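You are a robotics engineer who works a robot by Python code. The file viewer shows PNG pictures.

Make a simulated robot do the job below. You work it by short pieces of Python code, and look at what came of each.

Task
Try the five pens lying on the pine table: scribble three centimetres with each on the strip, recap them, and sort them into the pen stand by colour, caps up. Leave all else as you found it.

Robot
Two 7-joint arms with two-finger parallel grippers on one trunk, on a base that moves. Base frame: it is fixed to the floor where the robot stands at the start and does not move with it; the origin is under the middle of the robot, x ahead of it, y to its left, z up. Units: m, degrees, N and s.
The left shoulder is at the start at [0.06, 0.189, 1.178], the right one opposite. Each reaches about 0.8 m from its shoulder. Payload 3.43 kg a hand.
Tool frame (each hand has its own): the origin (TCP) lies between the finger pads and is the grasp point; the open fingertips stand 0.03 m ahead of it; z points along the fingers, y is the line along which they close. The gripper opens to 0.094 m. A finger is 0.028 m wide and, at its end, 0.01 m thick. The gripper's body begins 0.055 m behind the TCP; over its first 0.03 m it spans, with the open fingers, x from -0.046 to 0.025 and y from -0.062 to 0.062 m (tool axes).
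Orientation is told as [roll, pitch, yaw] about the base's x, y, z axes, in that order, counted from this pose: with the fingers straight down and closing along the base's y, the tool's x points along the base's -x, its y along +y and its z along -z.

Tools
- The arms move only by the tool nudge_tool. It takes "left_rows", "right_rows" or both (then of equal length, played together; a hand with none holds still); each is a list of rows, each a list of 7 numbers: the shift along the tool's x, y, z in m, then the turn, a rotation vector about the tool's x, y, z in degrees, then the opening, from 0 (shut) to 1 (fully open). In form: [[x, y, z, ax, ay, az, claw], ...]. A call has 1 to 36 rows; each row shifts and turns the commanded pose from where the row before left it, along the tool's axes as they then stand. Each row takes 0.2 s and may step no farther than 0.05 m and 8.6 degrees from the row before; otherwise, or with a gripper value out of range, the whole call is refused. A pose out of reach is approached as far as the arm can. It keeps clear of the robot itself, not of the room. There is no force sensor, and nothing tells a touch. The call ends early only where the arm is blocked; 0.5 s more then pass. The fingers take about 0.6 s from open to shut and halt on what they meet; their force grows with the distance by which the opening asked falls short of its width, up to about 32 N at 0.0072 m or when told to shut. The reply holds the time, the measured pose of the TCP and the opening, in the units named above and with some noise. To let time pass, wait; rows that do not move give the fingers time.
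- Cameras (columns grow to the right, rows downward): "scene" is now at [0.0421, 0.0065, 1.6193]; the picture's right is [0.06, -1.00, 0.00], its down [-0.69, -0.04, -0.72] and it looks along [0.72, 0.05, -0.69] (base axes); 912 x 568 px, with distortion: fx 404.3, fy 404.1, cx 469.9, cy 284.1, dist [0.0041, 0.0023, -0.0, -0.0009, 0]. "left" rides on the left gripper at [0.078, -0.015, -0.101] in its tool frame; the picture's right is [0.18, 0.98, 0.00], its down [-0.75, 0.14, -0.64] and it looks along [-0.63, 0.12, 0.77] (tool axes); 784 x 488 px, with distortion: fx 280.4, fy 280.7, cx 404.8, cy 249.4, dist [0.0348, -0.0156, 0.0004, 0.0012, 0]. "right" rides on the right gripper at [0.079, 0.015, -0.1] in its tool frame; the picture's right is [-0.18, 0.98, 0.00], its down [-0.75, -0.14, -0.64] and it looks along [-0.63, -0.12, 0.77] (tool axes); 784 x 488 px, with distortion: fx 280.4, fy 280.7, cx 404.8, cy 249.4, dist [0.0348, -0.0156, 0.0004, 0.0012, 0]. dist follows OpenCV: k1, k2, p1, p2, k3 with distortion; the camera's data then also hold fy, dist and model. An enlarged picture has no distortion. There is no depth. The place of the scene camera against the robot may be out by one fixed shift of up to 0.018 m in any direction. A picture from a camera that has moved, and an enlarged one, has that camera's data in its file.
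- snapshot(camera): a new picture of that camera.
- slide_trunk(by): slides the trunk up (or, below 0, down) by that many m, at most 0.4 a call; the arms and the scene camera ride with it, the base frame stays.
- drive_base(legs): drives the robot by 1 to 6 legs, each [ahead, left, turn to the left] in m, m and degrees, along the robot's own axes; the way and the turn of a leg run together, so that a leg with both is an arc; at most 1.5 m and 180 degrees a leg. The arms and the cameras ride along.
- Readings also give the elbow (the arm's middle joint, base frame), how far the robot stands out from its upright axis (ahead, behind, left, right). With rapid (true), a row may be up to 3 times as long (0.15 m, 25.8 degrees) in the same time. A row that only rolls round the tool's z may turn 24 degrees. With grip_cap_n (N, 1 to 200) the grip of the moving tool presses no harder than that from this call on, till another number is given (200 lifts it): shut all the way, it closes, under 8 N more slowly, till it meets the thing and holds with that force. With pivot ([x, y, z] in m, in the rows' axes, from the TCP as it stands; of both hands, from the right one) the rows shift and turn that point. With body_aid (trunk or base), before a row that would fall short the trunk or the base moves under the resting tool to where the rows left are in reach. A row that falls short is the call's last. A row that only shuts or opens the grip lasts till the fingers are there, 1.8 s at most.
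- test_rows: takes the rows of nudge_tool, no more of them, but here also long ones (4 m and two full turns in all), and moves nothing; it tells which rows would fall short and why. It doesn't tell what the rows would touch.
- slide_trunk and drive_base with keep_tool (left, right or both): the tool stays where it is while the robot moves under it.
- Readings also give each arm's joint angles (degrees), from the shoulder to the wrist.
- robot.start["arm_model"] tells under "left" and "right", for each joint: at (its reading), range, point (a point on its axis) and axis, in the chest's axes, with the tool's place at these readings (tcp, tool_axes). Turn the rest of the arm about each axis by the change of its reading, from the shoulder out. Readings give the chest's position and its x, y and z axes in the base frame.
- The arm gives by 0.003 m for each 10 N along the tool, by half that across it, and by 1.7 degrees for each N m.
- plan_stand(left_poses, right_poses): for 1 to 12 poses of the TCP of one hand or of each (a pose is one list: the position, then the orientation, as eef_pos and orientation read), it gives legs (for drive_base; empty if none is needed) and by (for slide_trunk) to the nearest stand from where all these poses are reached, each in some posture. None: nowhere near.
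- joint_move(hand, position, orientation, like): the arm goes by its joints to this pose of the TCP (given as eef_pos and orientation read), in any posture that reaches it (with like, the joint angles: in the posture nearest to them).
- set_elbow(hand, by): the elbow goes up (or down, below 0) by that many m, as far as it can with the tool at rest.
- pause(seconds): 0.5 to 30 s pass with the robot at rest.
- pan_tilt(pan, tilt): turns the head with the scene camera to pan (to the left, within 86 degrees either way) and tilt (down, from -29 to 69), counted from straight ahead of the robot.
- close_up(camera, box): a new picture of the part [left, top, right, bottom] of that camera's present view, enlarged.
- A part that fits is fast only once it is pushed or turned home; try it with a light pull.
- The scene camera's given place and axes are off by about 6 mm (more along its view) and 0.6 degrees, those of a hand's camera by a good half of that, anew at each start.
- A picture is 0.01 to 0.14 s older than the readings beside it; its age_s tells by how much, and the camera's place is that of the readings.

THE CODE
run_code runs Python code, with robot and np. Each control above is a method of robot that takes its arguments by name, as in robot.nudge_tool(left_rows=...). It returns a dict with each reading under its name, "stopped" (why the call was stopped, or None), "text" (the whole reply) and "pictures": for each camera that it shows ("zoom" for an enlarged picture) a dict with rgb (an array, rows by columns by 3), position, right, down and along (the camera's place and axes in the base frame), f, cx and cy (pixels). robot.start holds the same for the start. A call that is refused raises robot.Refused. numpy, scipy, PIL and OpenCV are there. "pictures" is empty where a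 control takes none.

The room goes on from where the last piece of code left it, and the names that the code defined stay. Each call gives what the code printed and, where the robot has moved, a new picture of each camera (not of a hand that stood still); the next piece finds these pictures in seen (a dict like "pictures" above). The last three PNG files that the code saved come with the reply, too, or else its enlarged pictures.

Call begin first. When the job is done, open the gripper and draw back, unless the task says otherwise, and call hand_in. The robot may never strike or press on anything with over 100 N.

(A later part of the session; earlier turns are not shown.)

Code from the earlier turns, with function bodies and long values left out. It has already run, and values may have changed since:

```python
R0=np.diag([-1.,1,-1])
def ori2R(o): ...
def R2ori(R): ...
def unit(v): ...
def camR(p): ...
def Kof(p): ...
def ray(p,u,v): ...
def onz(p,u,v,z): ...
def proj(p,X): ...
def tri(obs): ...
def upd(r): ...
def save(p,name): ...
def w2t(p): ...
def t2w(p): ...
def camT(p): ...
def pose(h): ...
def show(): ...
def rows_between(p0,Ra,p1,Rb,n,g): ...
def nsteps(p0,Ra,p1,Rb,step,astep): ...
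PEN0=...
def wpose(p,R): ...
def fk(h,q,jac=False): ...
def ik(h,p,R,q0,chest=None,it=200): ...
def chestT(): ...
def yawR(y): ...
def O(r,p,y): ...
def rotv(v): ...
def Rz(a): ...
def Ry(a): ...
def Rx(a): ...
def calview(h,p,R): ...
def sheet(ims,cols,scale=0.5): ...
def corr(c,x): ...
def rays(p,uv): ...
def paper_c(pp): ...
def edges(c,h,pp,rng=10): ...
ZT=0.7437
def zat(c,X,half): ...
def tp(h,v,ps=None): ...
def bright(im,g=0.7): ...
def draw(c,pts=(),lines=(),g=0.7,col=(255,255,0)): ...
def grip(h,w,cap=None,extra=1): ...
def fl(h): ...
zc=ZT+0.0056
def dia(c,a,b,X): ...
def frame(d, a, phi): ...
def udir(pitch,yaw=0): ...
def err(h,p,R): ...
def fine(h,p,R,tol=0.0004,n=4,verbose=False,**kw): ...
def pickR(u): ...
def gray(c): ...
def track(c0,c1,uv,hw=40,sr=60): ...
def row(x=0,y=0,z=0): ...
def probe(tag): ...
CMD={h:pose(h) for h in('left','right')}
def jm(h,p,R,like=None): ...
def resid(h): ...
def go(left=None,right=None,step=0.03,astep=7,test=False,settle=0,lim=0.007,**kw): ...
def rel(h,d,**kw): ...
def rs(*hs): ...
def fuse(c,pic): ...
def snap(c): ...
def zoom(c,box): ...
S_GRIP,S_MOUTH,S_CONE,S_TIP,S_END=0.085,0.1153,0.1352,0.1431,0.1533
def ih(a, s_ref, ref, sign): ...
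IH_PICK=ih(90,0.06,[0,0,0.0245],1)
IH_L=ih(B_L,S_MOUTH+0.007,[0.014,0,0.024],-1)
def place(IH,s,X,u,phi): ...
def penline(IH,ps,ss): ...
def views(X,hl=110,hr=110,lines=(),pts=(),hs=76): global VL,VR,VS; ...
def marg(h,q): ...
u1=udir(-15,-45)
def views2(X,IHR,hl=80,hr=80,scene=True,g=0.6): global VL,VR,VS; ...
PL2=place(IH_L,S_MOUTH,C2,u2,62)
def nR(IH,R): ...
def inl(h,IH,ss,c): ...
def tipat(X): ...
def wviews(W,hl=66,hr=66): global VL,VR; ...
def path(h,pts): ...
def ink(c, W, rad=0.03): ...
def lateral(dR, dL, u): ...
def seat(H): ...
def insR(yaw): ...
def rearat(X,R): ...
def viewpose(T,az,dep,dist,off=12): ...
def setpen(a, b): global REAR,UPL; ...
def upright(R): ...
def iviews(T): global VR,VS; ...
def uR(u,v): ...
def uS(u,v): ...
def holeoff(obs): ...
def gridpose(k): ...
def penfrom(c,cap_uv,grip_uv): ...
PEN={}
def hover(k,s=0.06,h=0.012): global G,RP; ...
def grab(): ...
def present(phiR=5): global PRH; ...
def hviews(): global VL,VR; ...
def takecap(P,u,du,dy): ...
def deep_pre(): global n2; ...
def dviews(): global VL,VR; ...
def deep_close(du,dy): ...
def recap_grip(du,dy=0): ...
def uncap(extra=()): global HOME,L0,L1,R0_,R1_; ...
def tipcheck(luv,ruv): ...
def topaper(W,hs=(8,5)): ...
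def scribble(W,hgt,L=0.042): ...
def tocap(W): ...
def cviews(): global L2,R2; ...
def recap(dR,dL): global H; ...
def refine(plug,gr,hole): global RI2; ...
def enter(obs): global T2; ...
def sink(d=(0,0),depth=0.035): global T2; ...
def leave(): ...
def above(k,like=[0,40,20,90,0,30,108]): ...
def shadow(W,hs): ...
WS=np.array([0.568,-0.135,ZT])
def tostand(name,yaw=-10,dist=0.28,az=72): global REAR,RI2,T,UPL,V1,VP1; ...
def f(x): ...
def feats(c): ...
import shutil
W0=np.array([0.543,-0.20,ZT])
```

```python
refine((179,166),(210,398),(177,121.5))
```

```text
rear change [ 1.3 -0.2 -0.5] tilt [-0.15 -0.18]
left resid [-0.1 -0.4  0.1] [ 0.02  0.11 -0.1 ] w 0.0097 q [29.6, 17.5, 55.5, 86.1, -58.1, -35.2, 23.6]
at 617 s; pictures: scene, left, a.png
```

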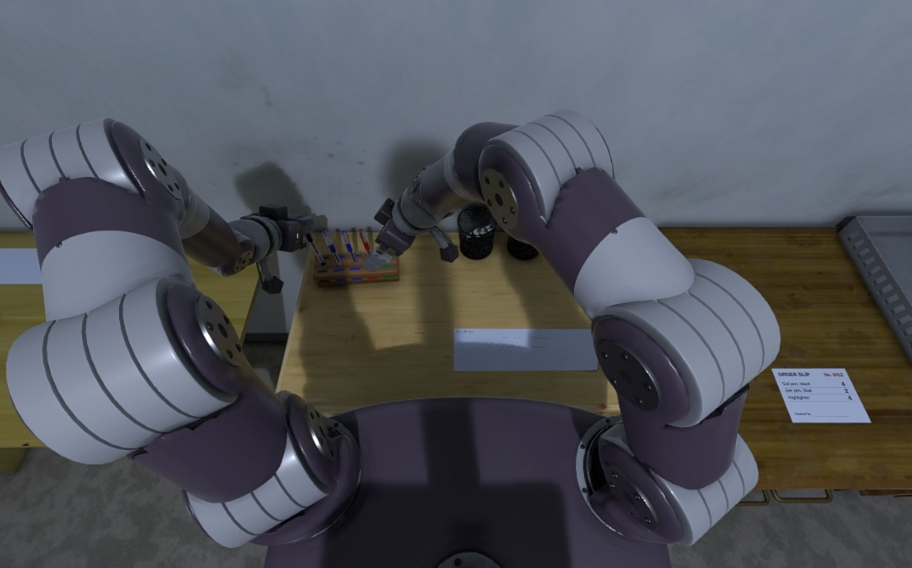

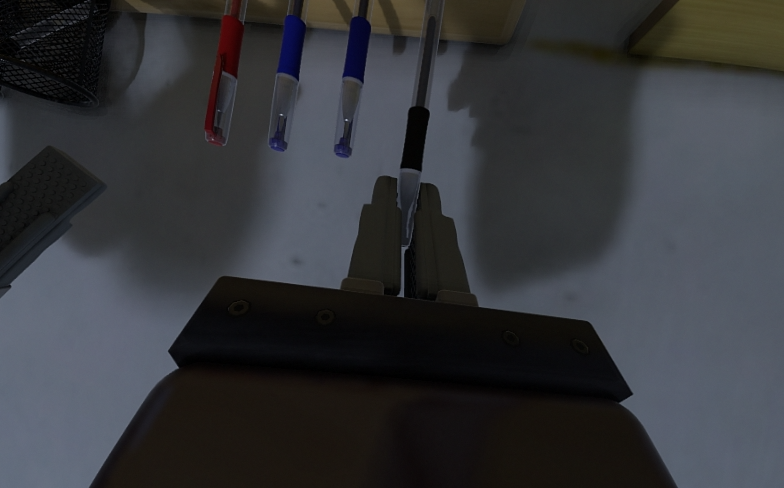

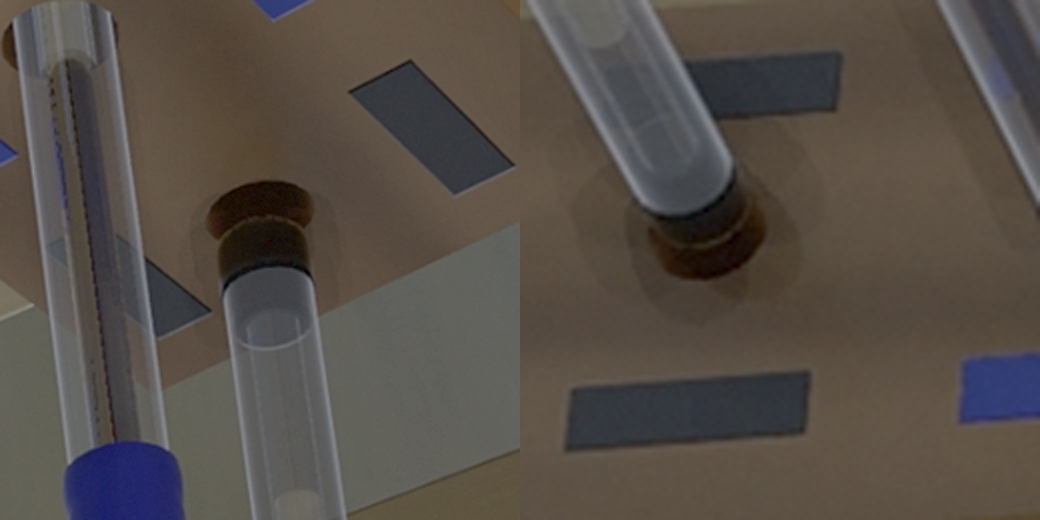

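```python
enter([(uR(261,213),uR(268.5,295),uR(299.5,519)),(uS(707,232),uS(587,0),uS(684,180))])
```

```text
[-0.3015  0.2825  0.    ]
left resid [ 0.9 -2.1 -0.3] [ 0.08  0.1  -0.02] w 0.0097 q [29.6, 17.6, 55.8, 86.0, -57.8, -35.4, 23.1]
left resid [-0.3 -0.6  0.2] [ 0.02  0.11 -0.1 ] w 0.0097 q [29.7, 18.5, 56.2, 85.2, -57.3, -35.7, 22.4]
at 620 s; pictures: scene, left, a.png
```

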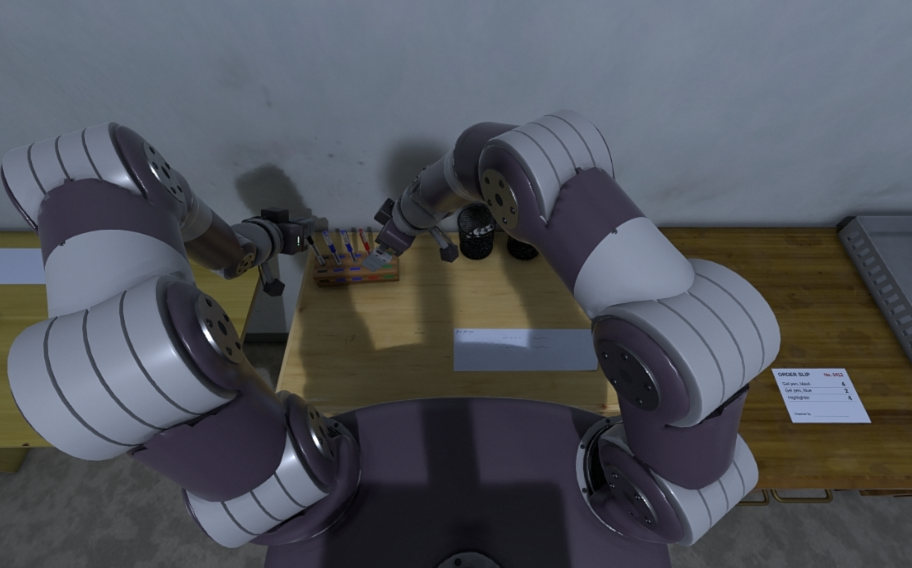

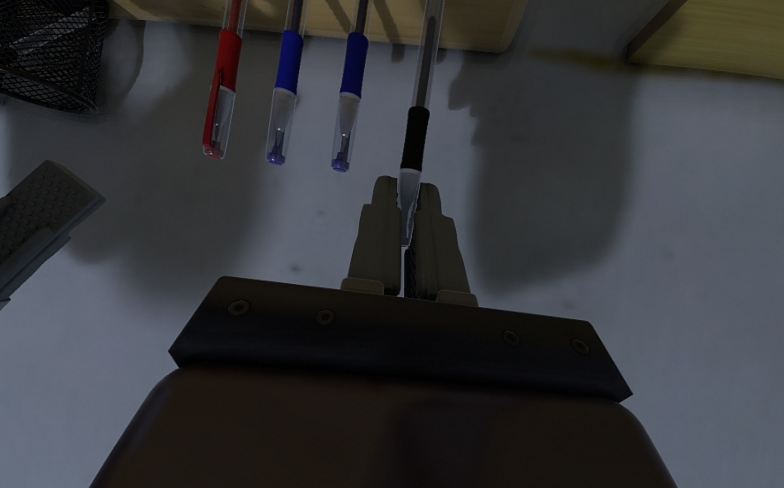

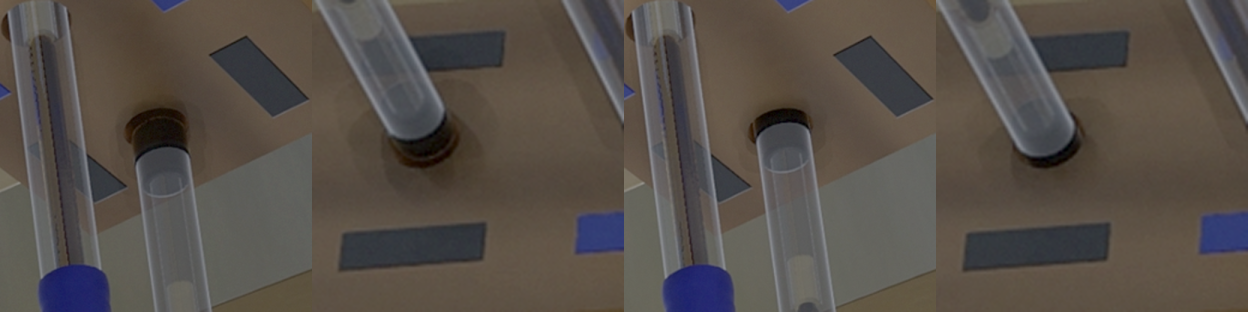

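```python
sink((0.2,0),0.035);shutil.copy('a.png','b.png')
leave()
a,b=PEN0['green'];PEN['green']=(a+np.array([-0.008,-0.004,0.004]),unit(b-a))
go(right=([0.60,-0.33,0.96],Rz(-80)@R0))
r0,u=PEN['green'];g=r0+u*0.06;R=pickR(u);hp=np.array([g[0]-0.04,g[1],0.92]);q,e=ik('right',hp,R,[20,40,20,90,0,30,160]);print(q.round(),e)
jm('right',hp,R,q);go(right=([g[0]-0.005,g[1],0.85],R),settle=2);rs('right')
Vp=zat('right',r0+u*0.09,200);save(draw(Vp),'a.png')
```

```text
-0.008 [-0.6  0.  -0.8]
-0.016 [-1.2 -2.1 -1.1]
-0.026 [-0.6 -1.1  0.3]
-0.035 [-0.9 -1.3 -0.6]
left resid [-0.8 -0.4  0.7] [-0.09  0.23 -0.15] w 0.017 q [29.7, 23.0, 58.4, 81.3, -54.2, -37.2, 18.7]
[ 21.  43.  11.  91.   0.  35. 158.] 1.438972674515606e-16
right resid [-0.4 -1.  -0.2] [0.1  0.1  0.15] w 0.0221 q [20.2, 57.5, 10.7, 78.1, 0.1, 33.7, 159.1]
at 641 s; pictures: scene, right, left, b.png, a.png
```

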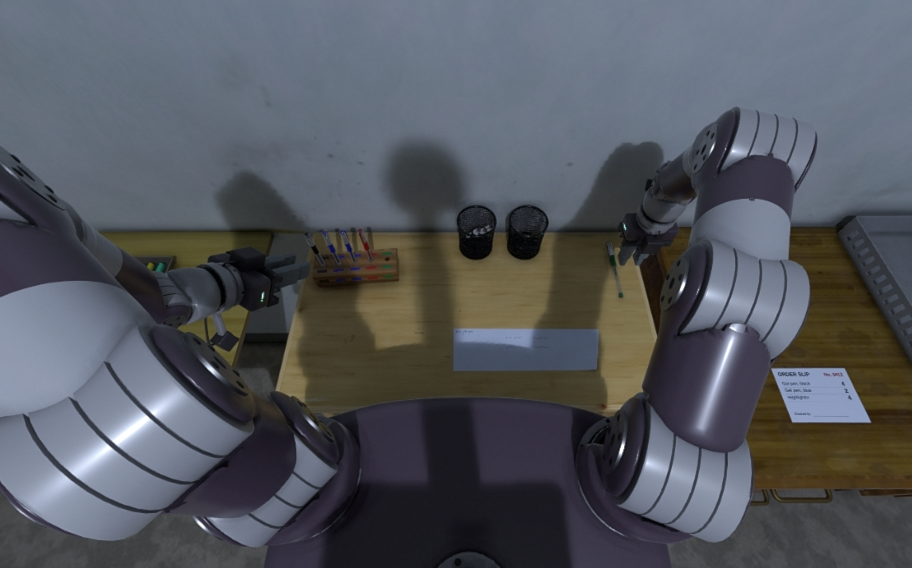

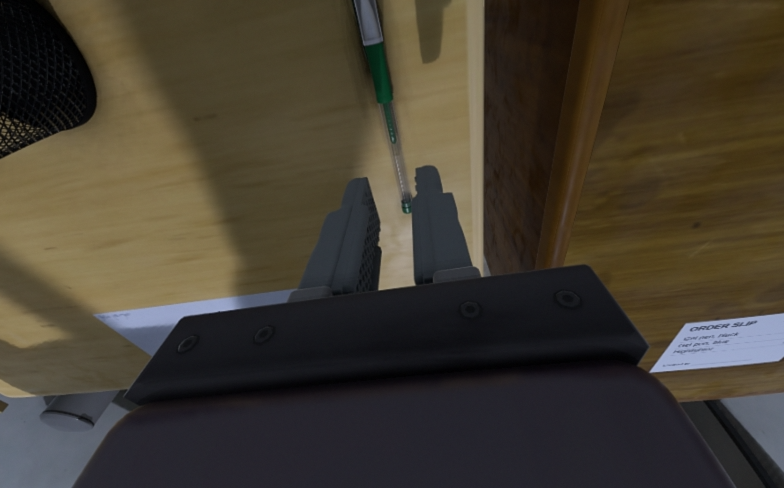

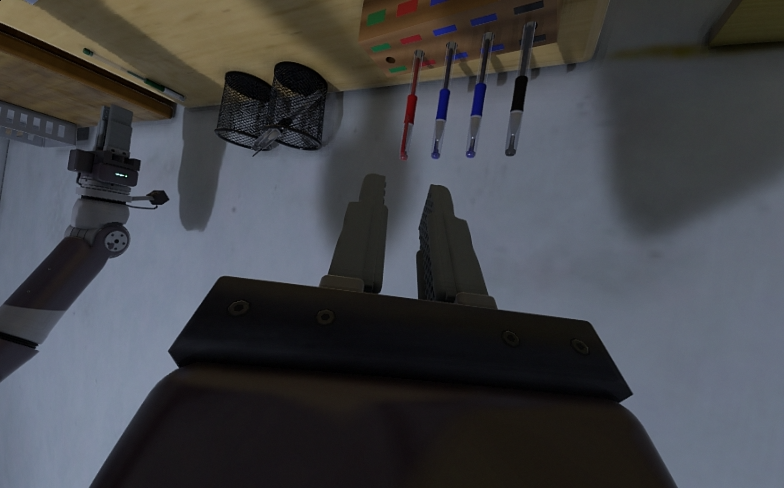

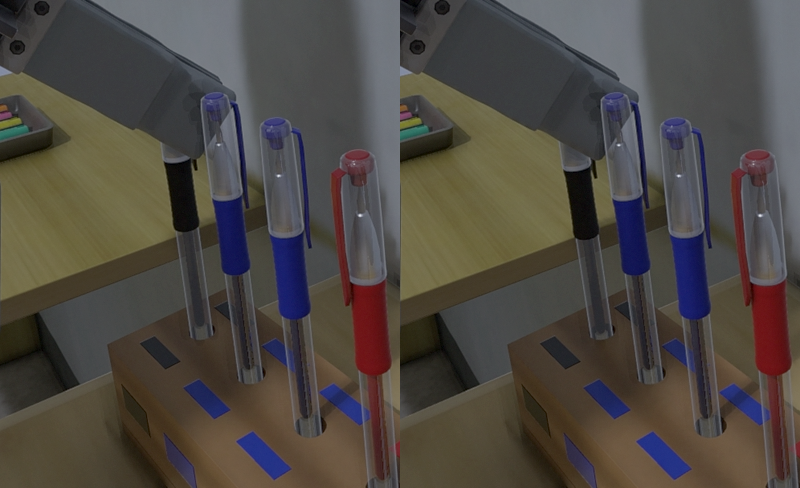

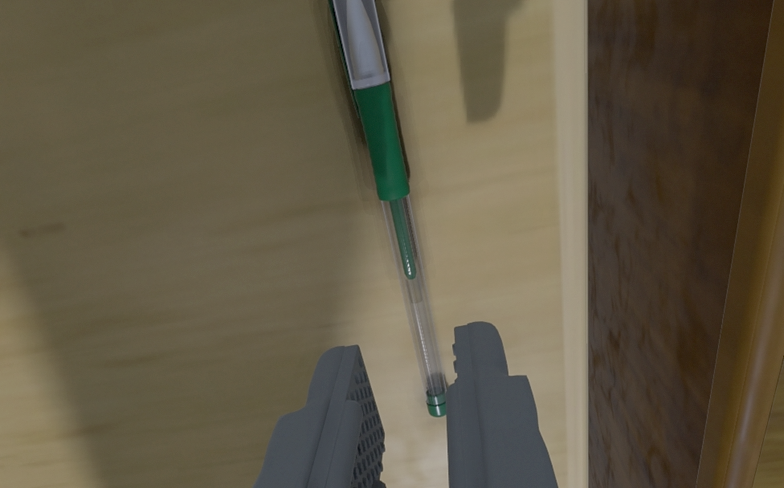

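```python
r2=onz(Vp,437.5,413,zc);m2=onz(Vp,371,86,zc);u=unit(m2-r2);print(r2,m2,np.linalg.norm(m2-r2));PEN['green']=(m2-u*S_MOUTH,u)
Vh=hover('green')
```

```text
[ 0.663  -0.4092  0.7493] [ 0.7765 -0.4073  0.7493] 0.11354899094459832
right resid [-0.1 -1.4  0.9] [-0.    0.1  -0.04] w 0.0221 q [19.7, 67.0, 11.6, 71.2, 0.1, 30.2, 160.0]
at 643 s; pictures: scene, right, a.png
```

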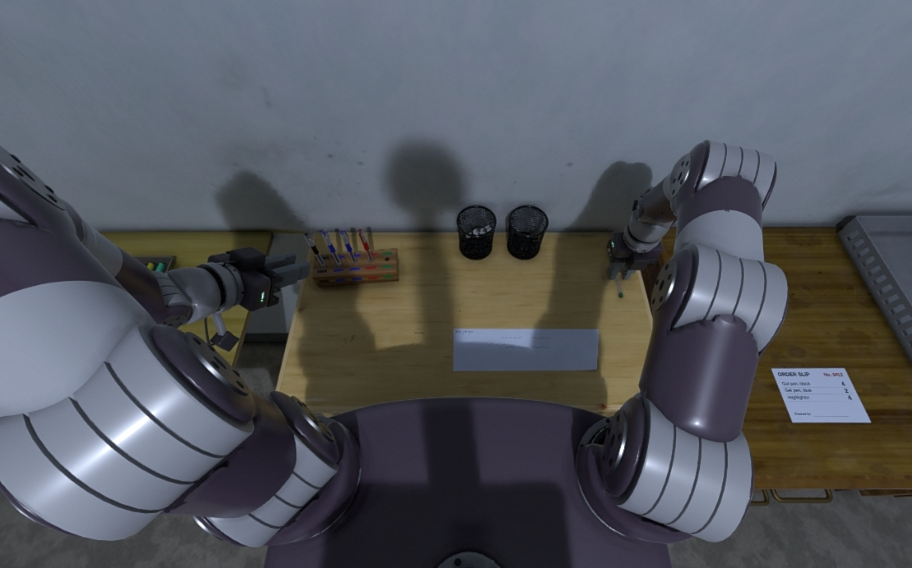

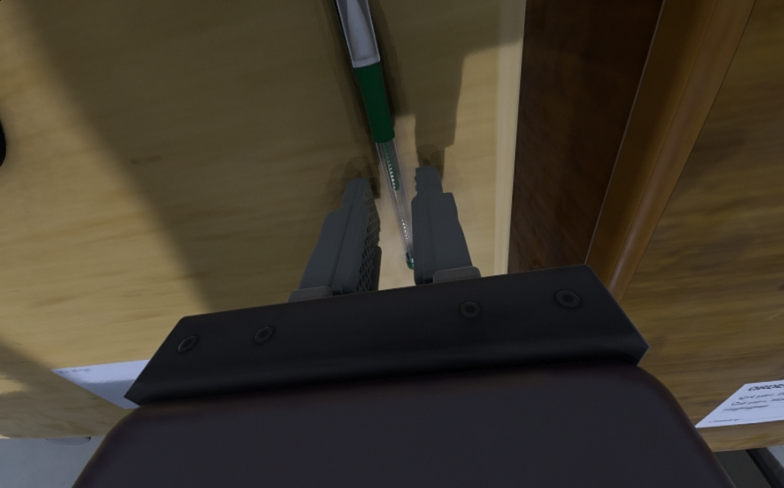

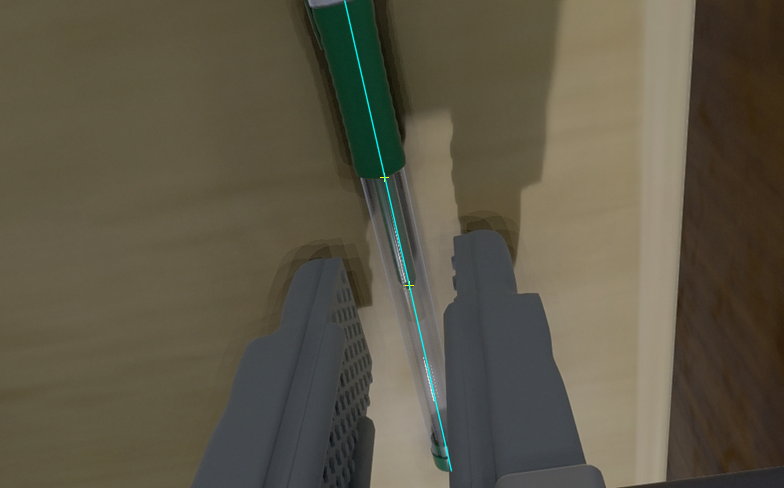

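```python
grab();rel('right',[-0.06,0,0.11]);go(right=([0.58,-0.25,0.95],Rz(-110)@R0))
C1=np.array([0.58,-0.08,0.94])
PR1=place(IH_PICK,S_MOUTH,C1,u1,-25);PL1=place(IH_L,S_MOUTH,C1,u1,102)
go(right=PR1)
go(left=([0.56,0.20,0.98],None))
pre=PL1[0]-PL1[1][:,2]*0.11;jm('left',pre,PL1[1],ik('left',pre,PL1[1],[20,45,44,86,-105,-89,74])[0])
go(left=(PL1[0]-PL1[1][:,2]*0.035,PL1[1]),settle=2);rs()
_PL2=PL2;PL2=PL1;hviews();PL2=_PL2
```

```text
right resid [-1.2  0.8  0.3] [-0.    0.1  -0.04] w 0.0222 q [19.6, 68.9, 11.6, 69.8, 0.0, 29.8, 160.2]
right resid [-1.3  1.   0.3] [-0.    0.1  -0.04] w 0.0079 q [19.6, 68.8, 11.7, 69.9, 0.0, 29.6, 160.2]
right resid [-0.5 -0.1 -0.8] [-0.    0.1  -0.04] w 0.0079 q [19.6, 64.2, 11.7, 73.0, 0.0, 31.2, 160.2]
left resid [-0.9 -0.1 -1.1] [-0.15 -0.   -0.04] w 0.0217 q [10.7, 52.1, 37.9, 89.8, -97.8, -89.4, 71.1]
right resid [ 1.2 -1.3  0.7] [0.2  0.34 0.1 ] w 0.0078 q [-4.4, 20.0, 31.1, 113.8, 56.5, 35.0, 84.1]
at 657 s; pictures: scene, right, left, a.png
```

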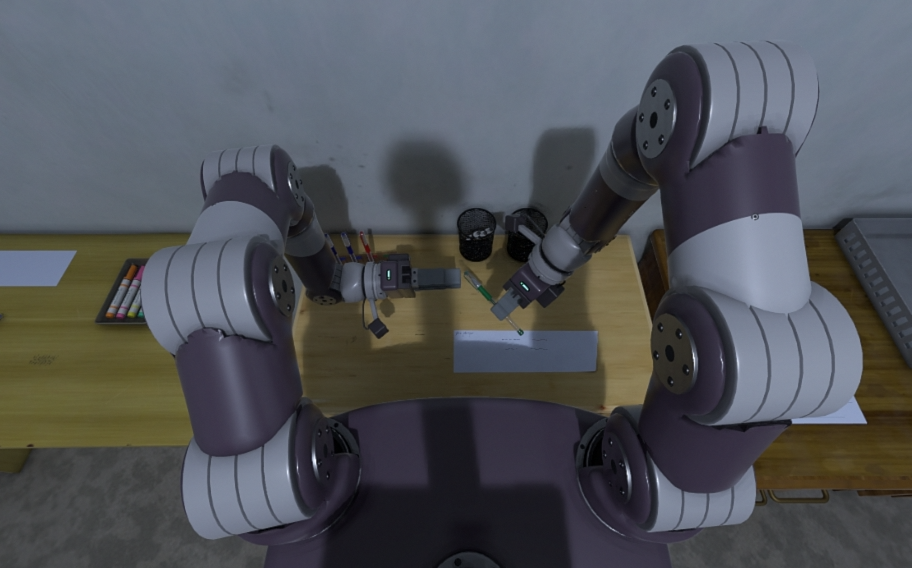

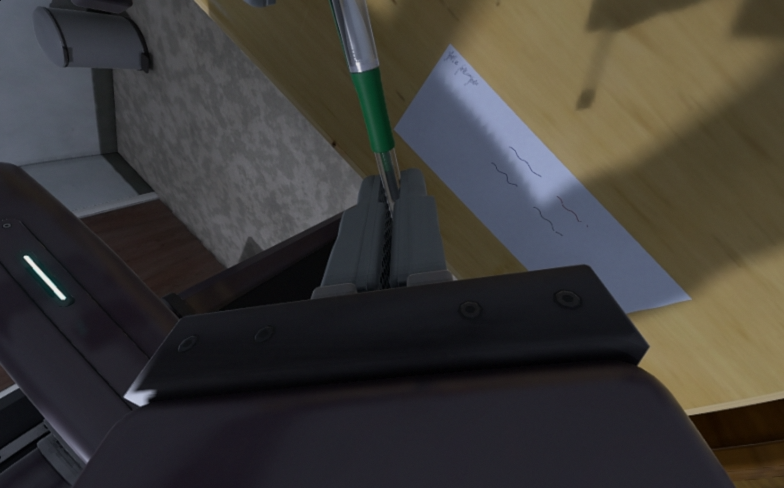

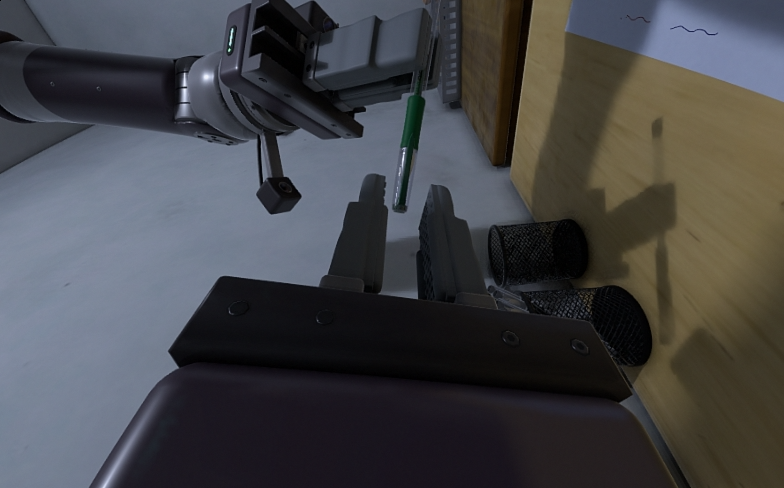

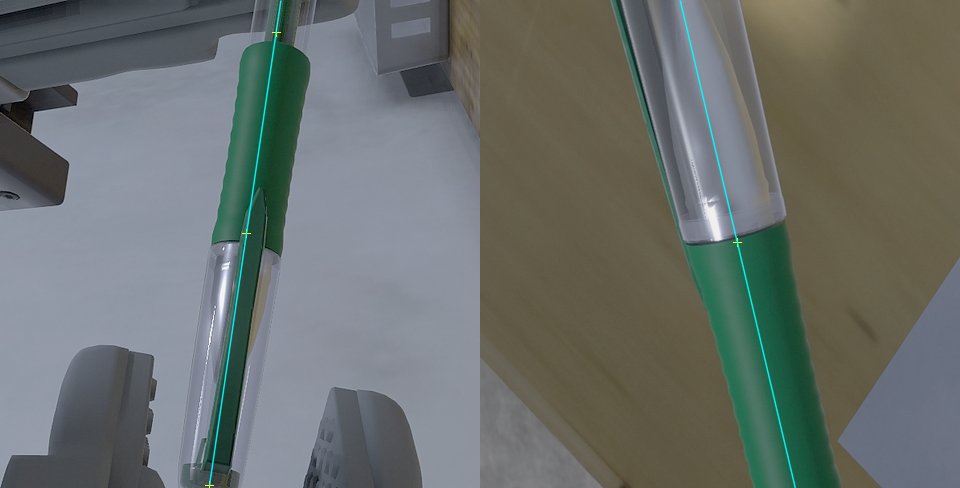

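```python
takecap(PL1,u1,3.3,0.2);rel('right',-CMD['right'][1][:,2]*0.01+np.array([0,-0.03,0.05]));deep_pre()
```

```text
left resid [-0.6  0.1  0.4] [-0.35  0.09 -0.1 ] w 0.0096 q [5.1, 52.3, 37.9, 89.6, -92.2, -89.6, 70.9]
left resid [-0.8  0.8  0.1] [0.04 0.13 0.22] w 0.0096 q [5.6, 46.5, 39.5, 109.1, -60.1, -84.6, 104.2]
right resid [-0.4  0.8 -0.6] [ 0.05 -0.12 -0.16] w 0.0257 q [-5.3, 21.0, 36.4, 103.0, 70.6, 35.0, 43.8]
at 670 s; pictures: scene, right, left, b.png, a.png
```

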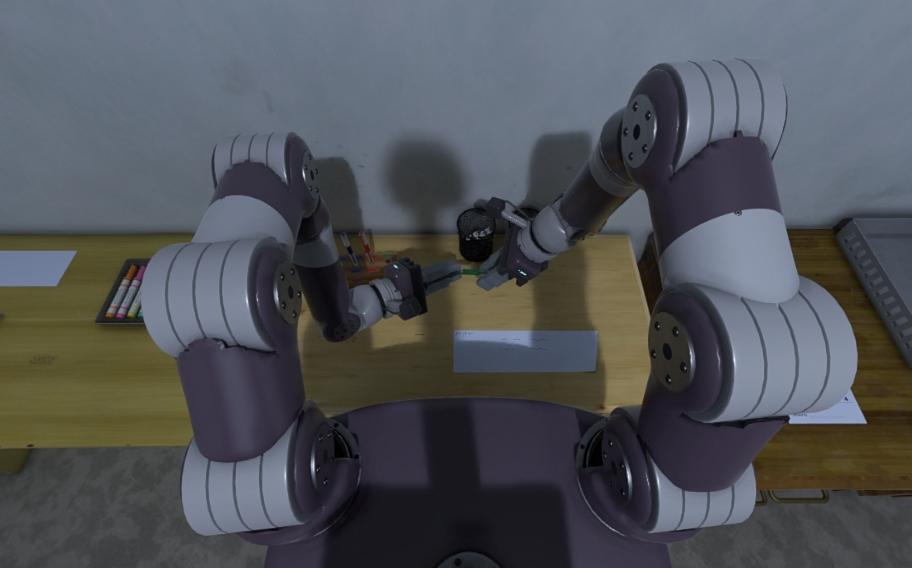

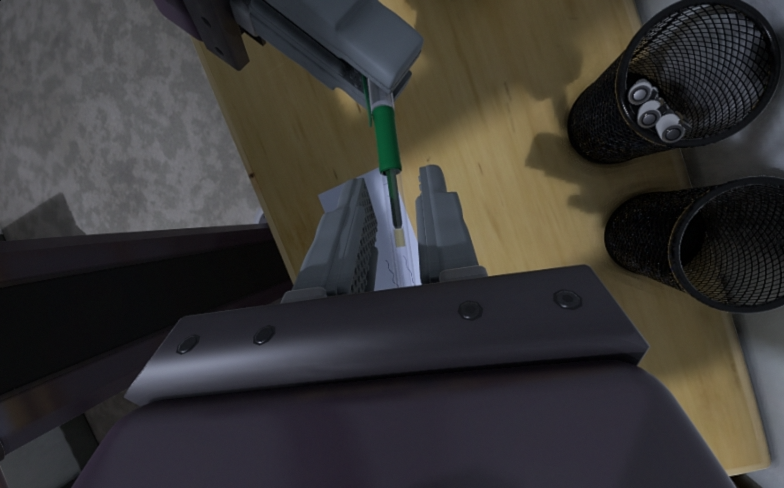

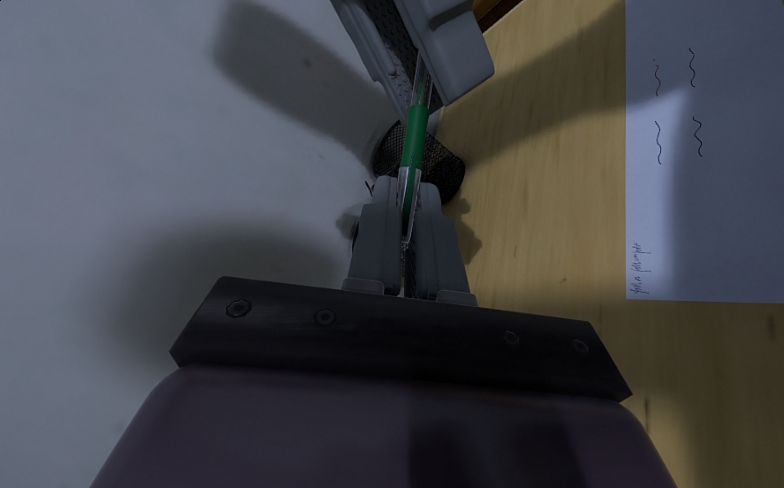

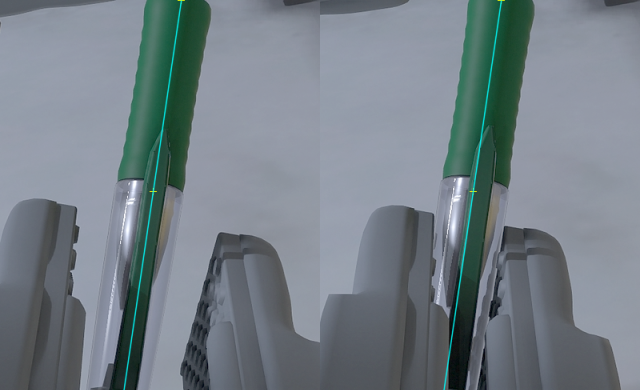

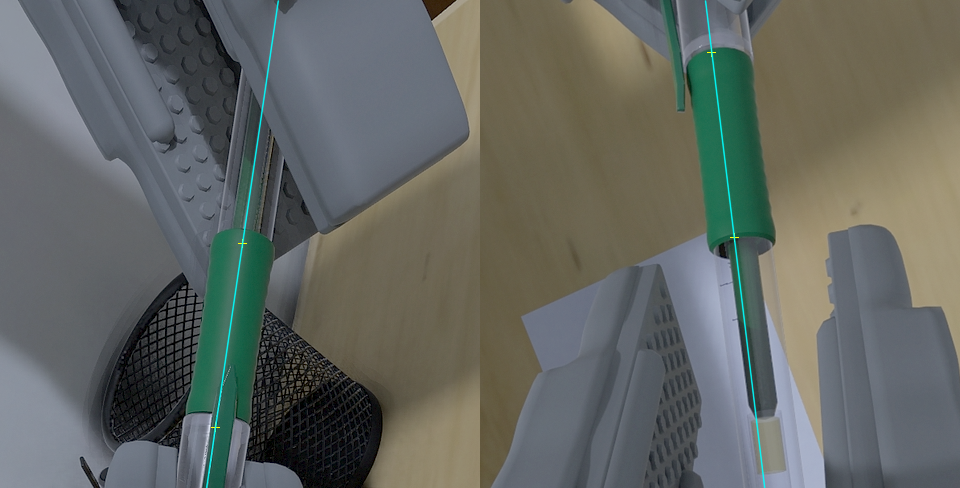

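```python
a=deep_close(-0.3,1.0);uncap([a]);shutil.copy('a.png','b.png')
W0=np.array([0.522,-0.165,ZT]);topaper(WS,(12,9,7))
```

```text
right resid [ 0.5 -0.3 -0.2] [-0.16 -0.15 -0.01] w 0.0125 q [-4.8, 22.1, 37.8, 101.9, 71.9, 34.5, 41.4]
left resid [-0.8  0.7 -0. ] [0.17 0.11 0.18] w 0.0096 q [5.6, 46.5, 39.4, 109.1, -60.1, -84.6, 104.3]
right resid [-0.2 -0.  -0.3] [-0.14 -0.07  0.04] w 0.0125 q [1.7, 20.3, 37.2, 104.4, 66.8, 36.4, 40.0]
12 [-0.7  1.3 -0.6]
9 [-0.2  1.2 -1.1]
7 [ 0.3 -0.1  0.3]
right resid [ 0.3 -0.1  0.3] [-0.11 -0.18  0.08] w 0.0125 q [-13.0, 48.8, 24.2, 98.6, -7.8, 23.0, 121.4]
at 683 s; pictures: scene, right, b.png, a.png
```

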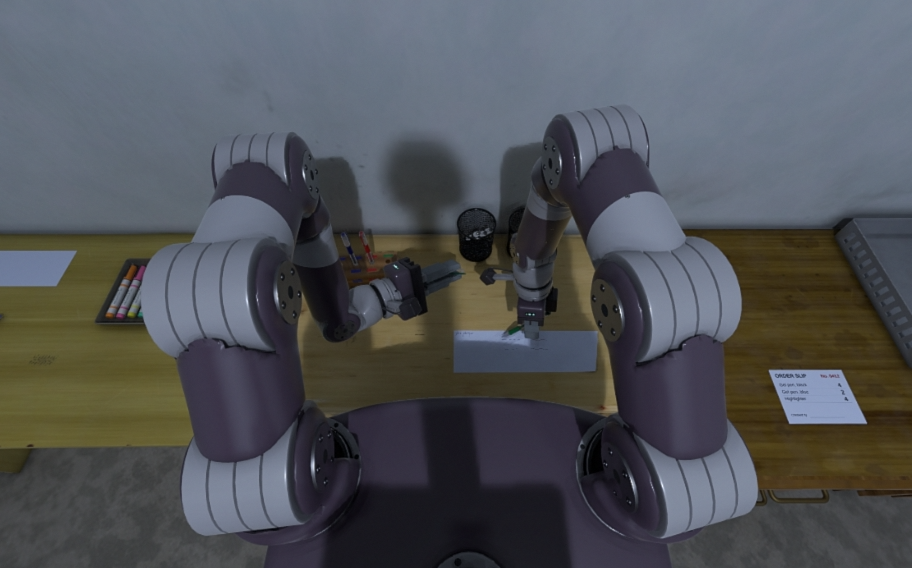

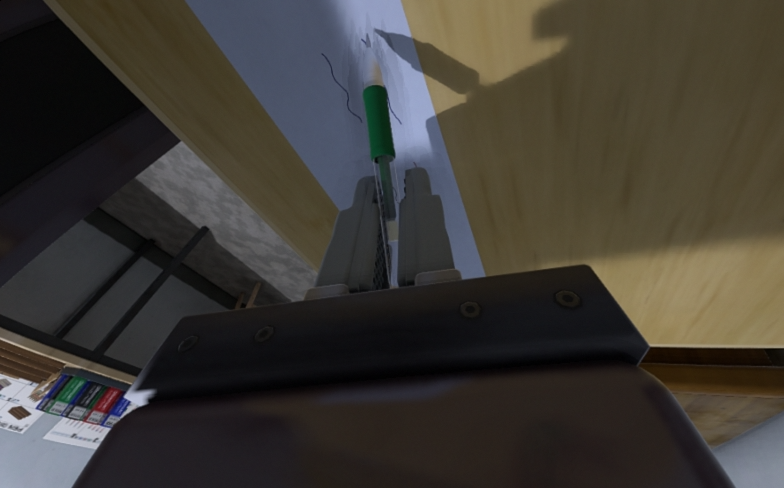

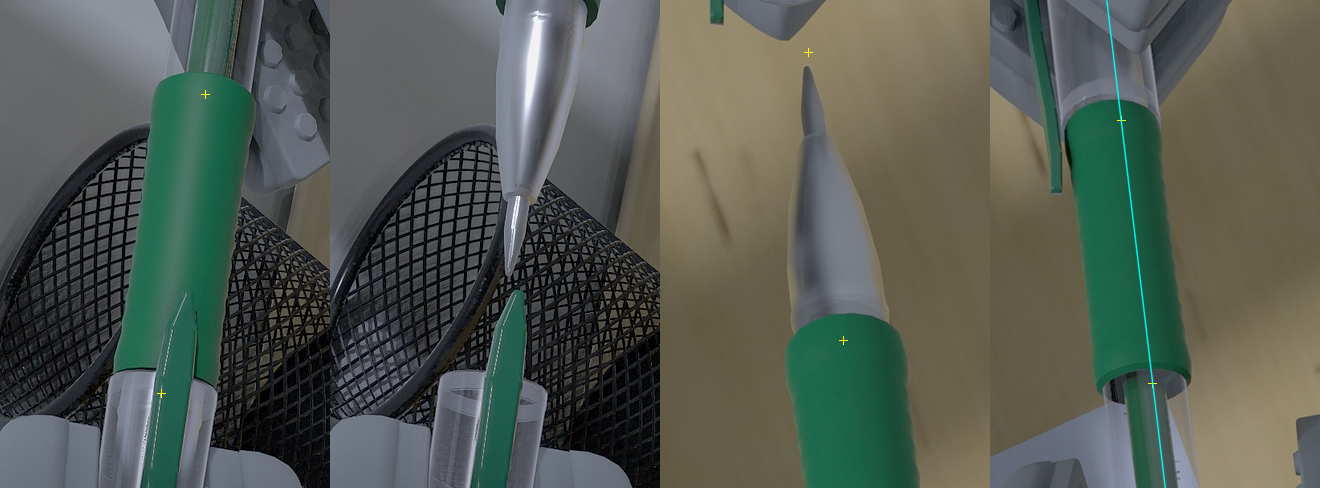

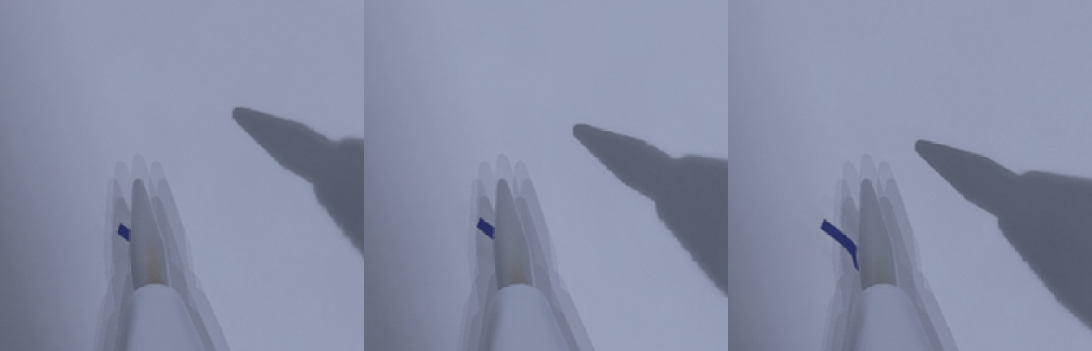

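```python
go(right=tipat(W0+[0,0,0.010]),step=0.015);go(right=tipat(W0+[0,0,0.007]),step=0.01,settle=1)
res=scribble(W0,0.0015,0.039)
if res and max(r[1] for r in res)>33: tocap(W0)
```

```text
end of stroke [-2.3 -0.3  2. ]
ink [(array([ 0.5202, -0.1855,  0.7437]), np.float64(37.6), np.float64(38.2))]
left resid [ 0.4  1.  -0.3] [0.17 0.11 0.28] w 0.0096 q [5.6, 46.5, 39.4, 109.1, -60.1, -84.6, 104.3]
right resid [ 0.3  1.  -0.2] [-0.06  0.26  0.16] w 0.0125 q [0.0, 22.7, 34.5, 105.3, 68.4, 36.0, 40.0]
at 696 s; pictures: scene, right, b.png, a.png
```

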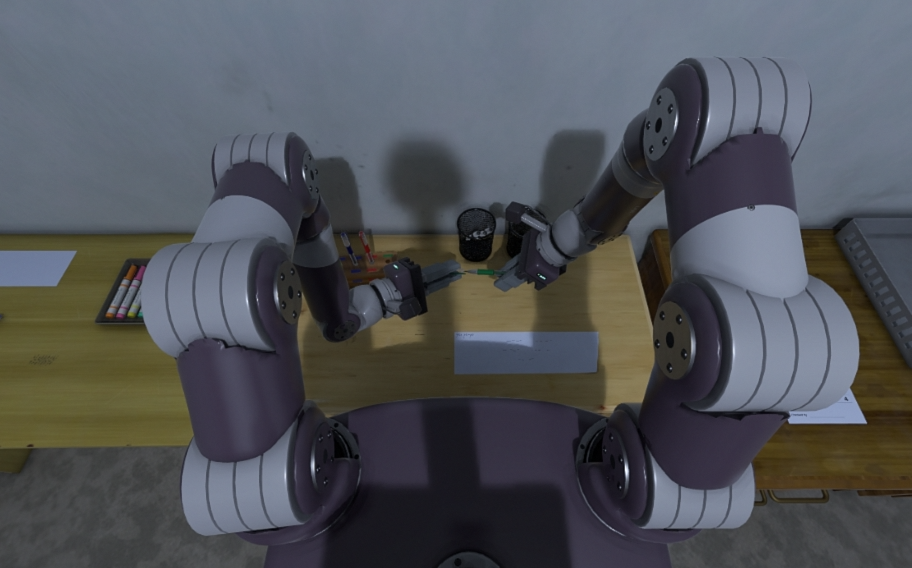

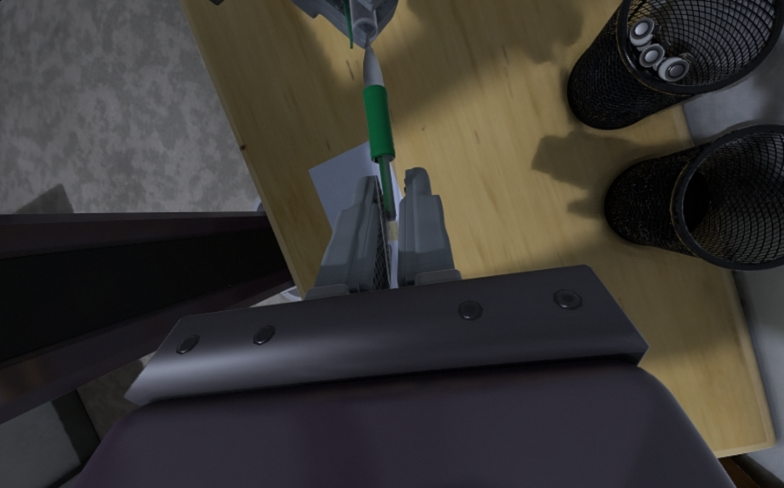

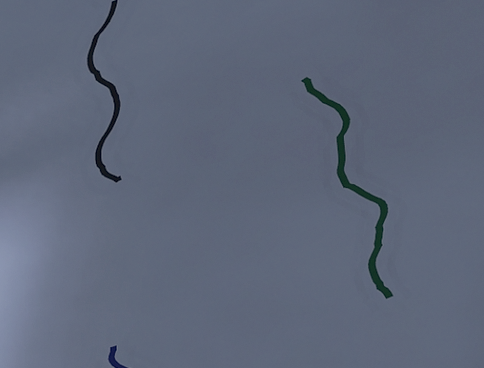

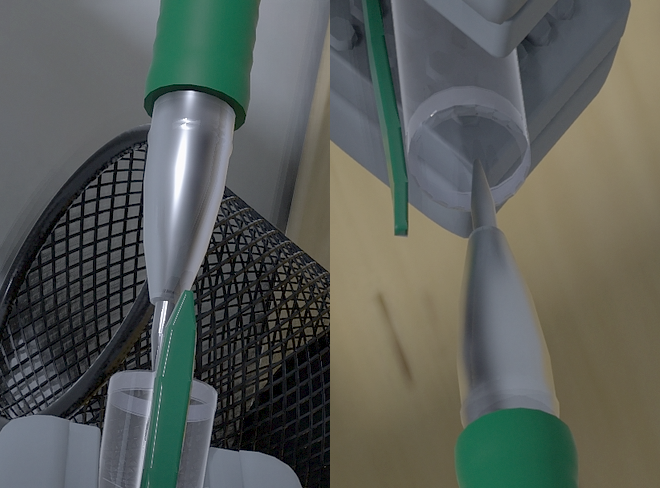

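```python
recap(0.7,-0.5)
```

```text
-4 along [1.2, 0.7] 0.0096 0.0125
0 along [1.2, 0.6] 0.0096 0.0125
6 along [3.3, -2.2] 0.0096 0.0125
-2 along [-0.0, 0.9] 0.0096 0.0125
0.5 along [1.8, 0.5] 0.0096 0.0125
at 703 s; pictures: scene, right, a.png
```

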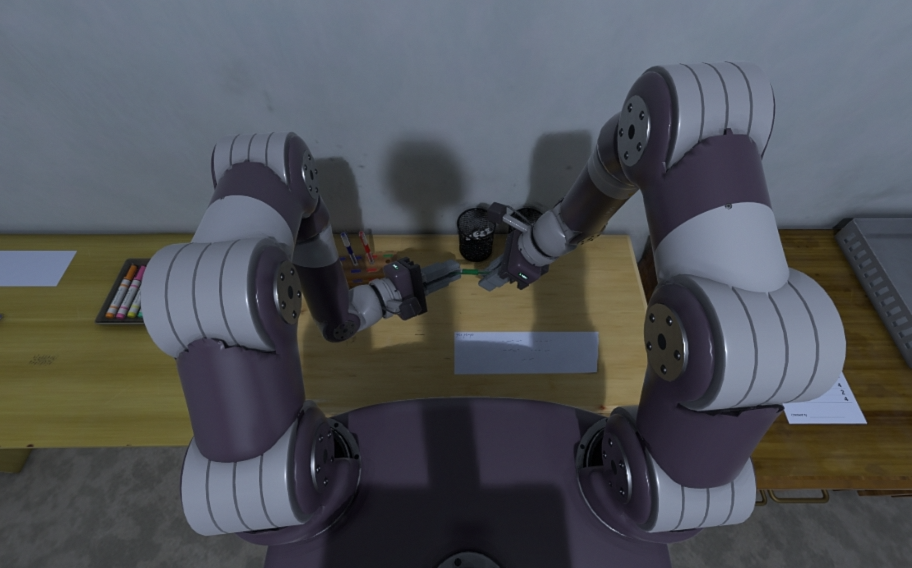

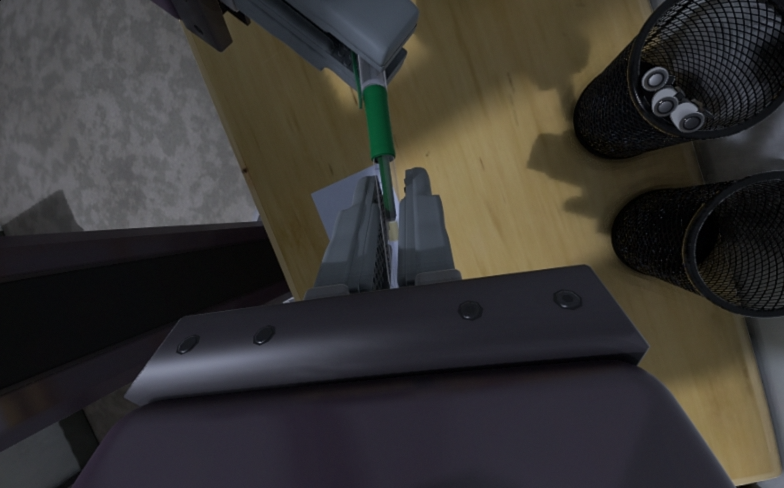

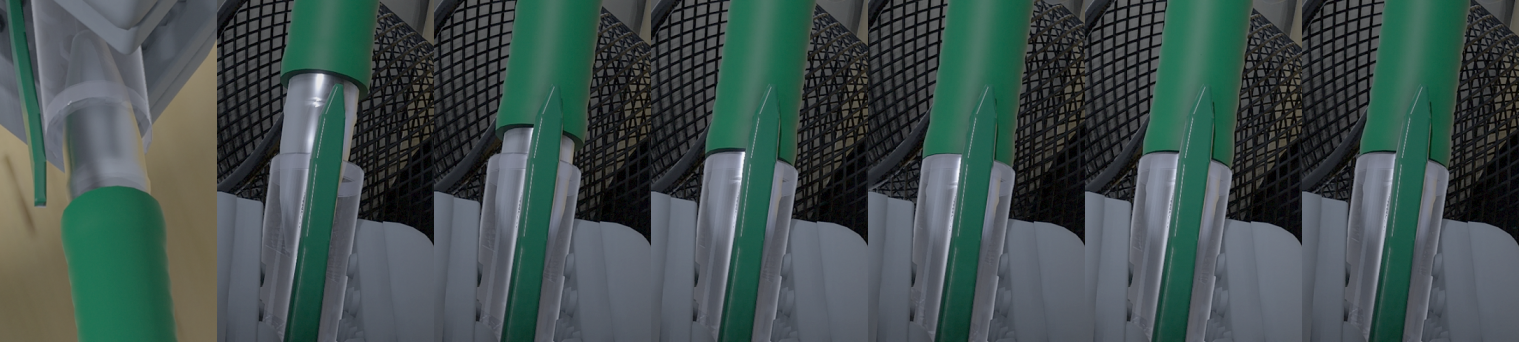

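```python
tostand('green',-5,0.28,68)
```

```text
viewer [0.7026 0.0081 0.9147]
left resid [-0.6  0.6 -0.7] [-0.16 -0.26  0.08] w 0.0096 q [1.8, 17.1, 43.9, 104.7, -9.8, -35.2, 3.0]
right resid [-1.1 -0.6 -0.2] [-0.22  0.27 -0.09] w 0.0942 q [-21.0, 28.9, 43.7, 73.9, 70.8, 25.2, -109.9]
markers [[184.4744 165.9927]
 [216.062  405.8903]] [178.619  121.5226]
at 723 s; pictures: scene, right, left, a.png
```

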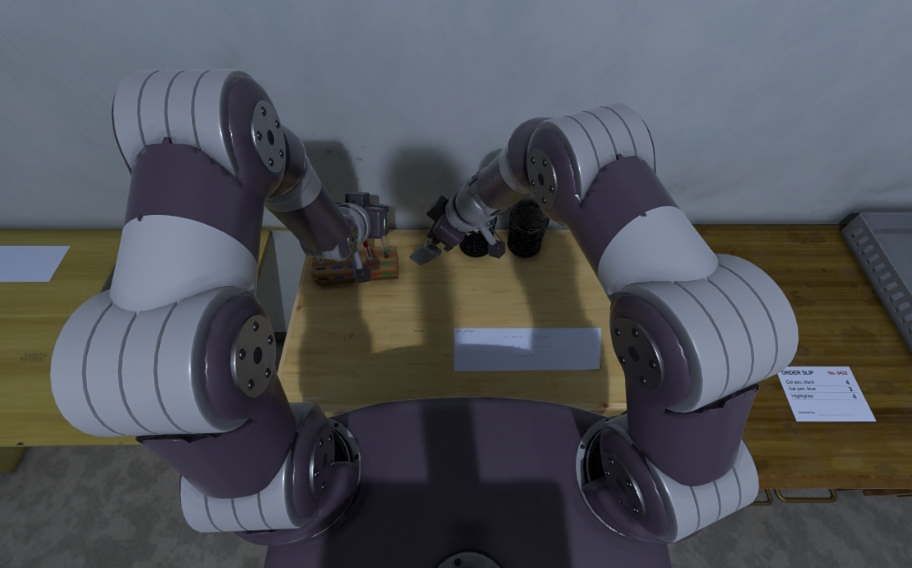

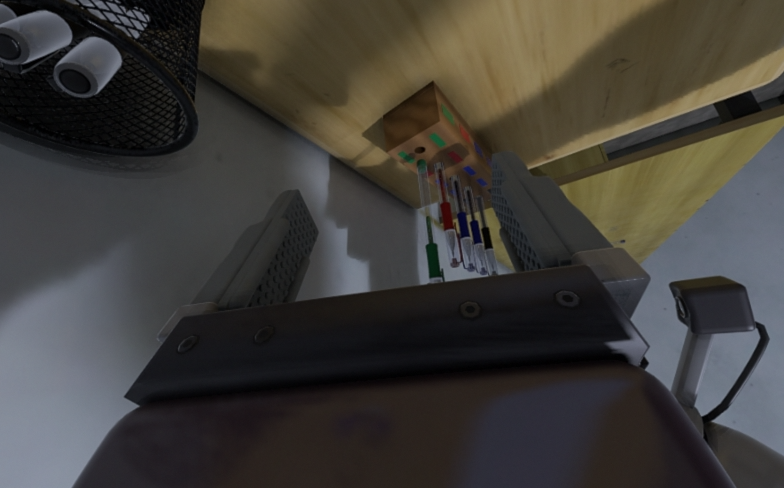

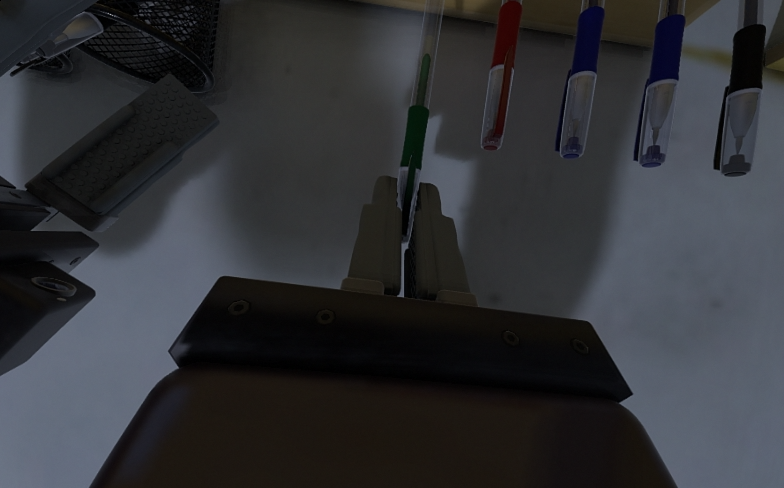

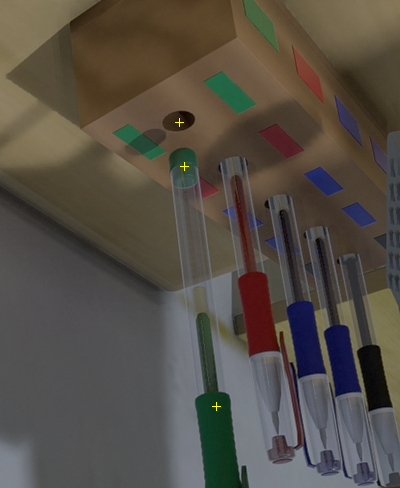

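```python
refine((183.5,163),(213,400),(178.5,121))
```

```text
rear change [ 0.2 -0.  -1. ] tilt [ 0.27 -0.23]
left resid [-0.9 -0.2 -0.6] [ 0.08  0.21 -0.02] w 0.0096 q [2.0, 18.6, 44.7, 103.9, -9.6, -36.7, 2.7]
at 725 s; pictures: scene, left, a.png
```

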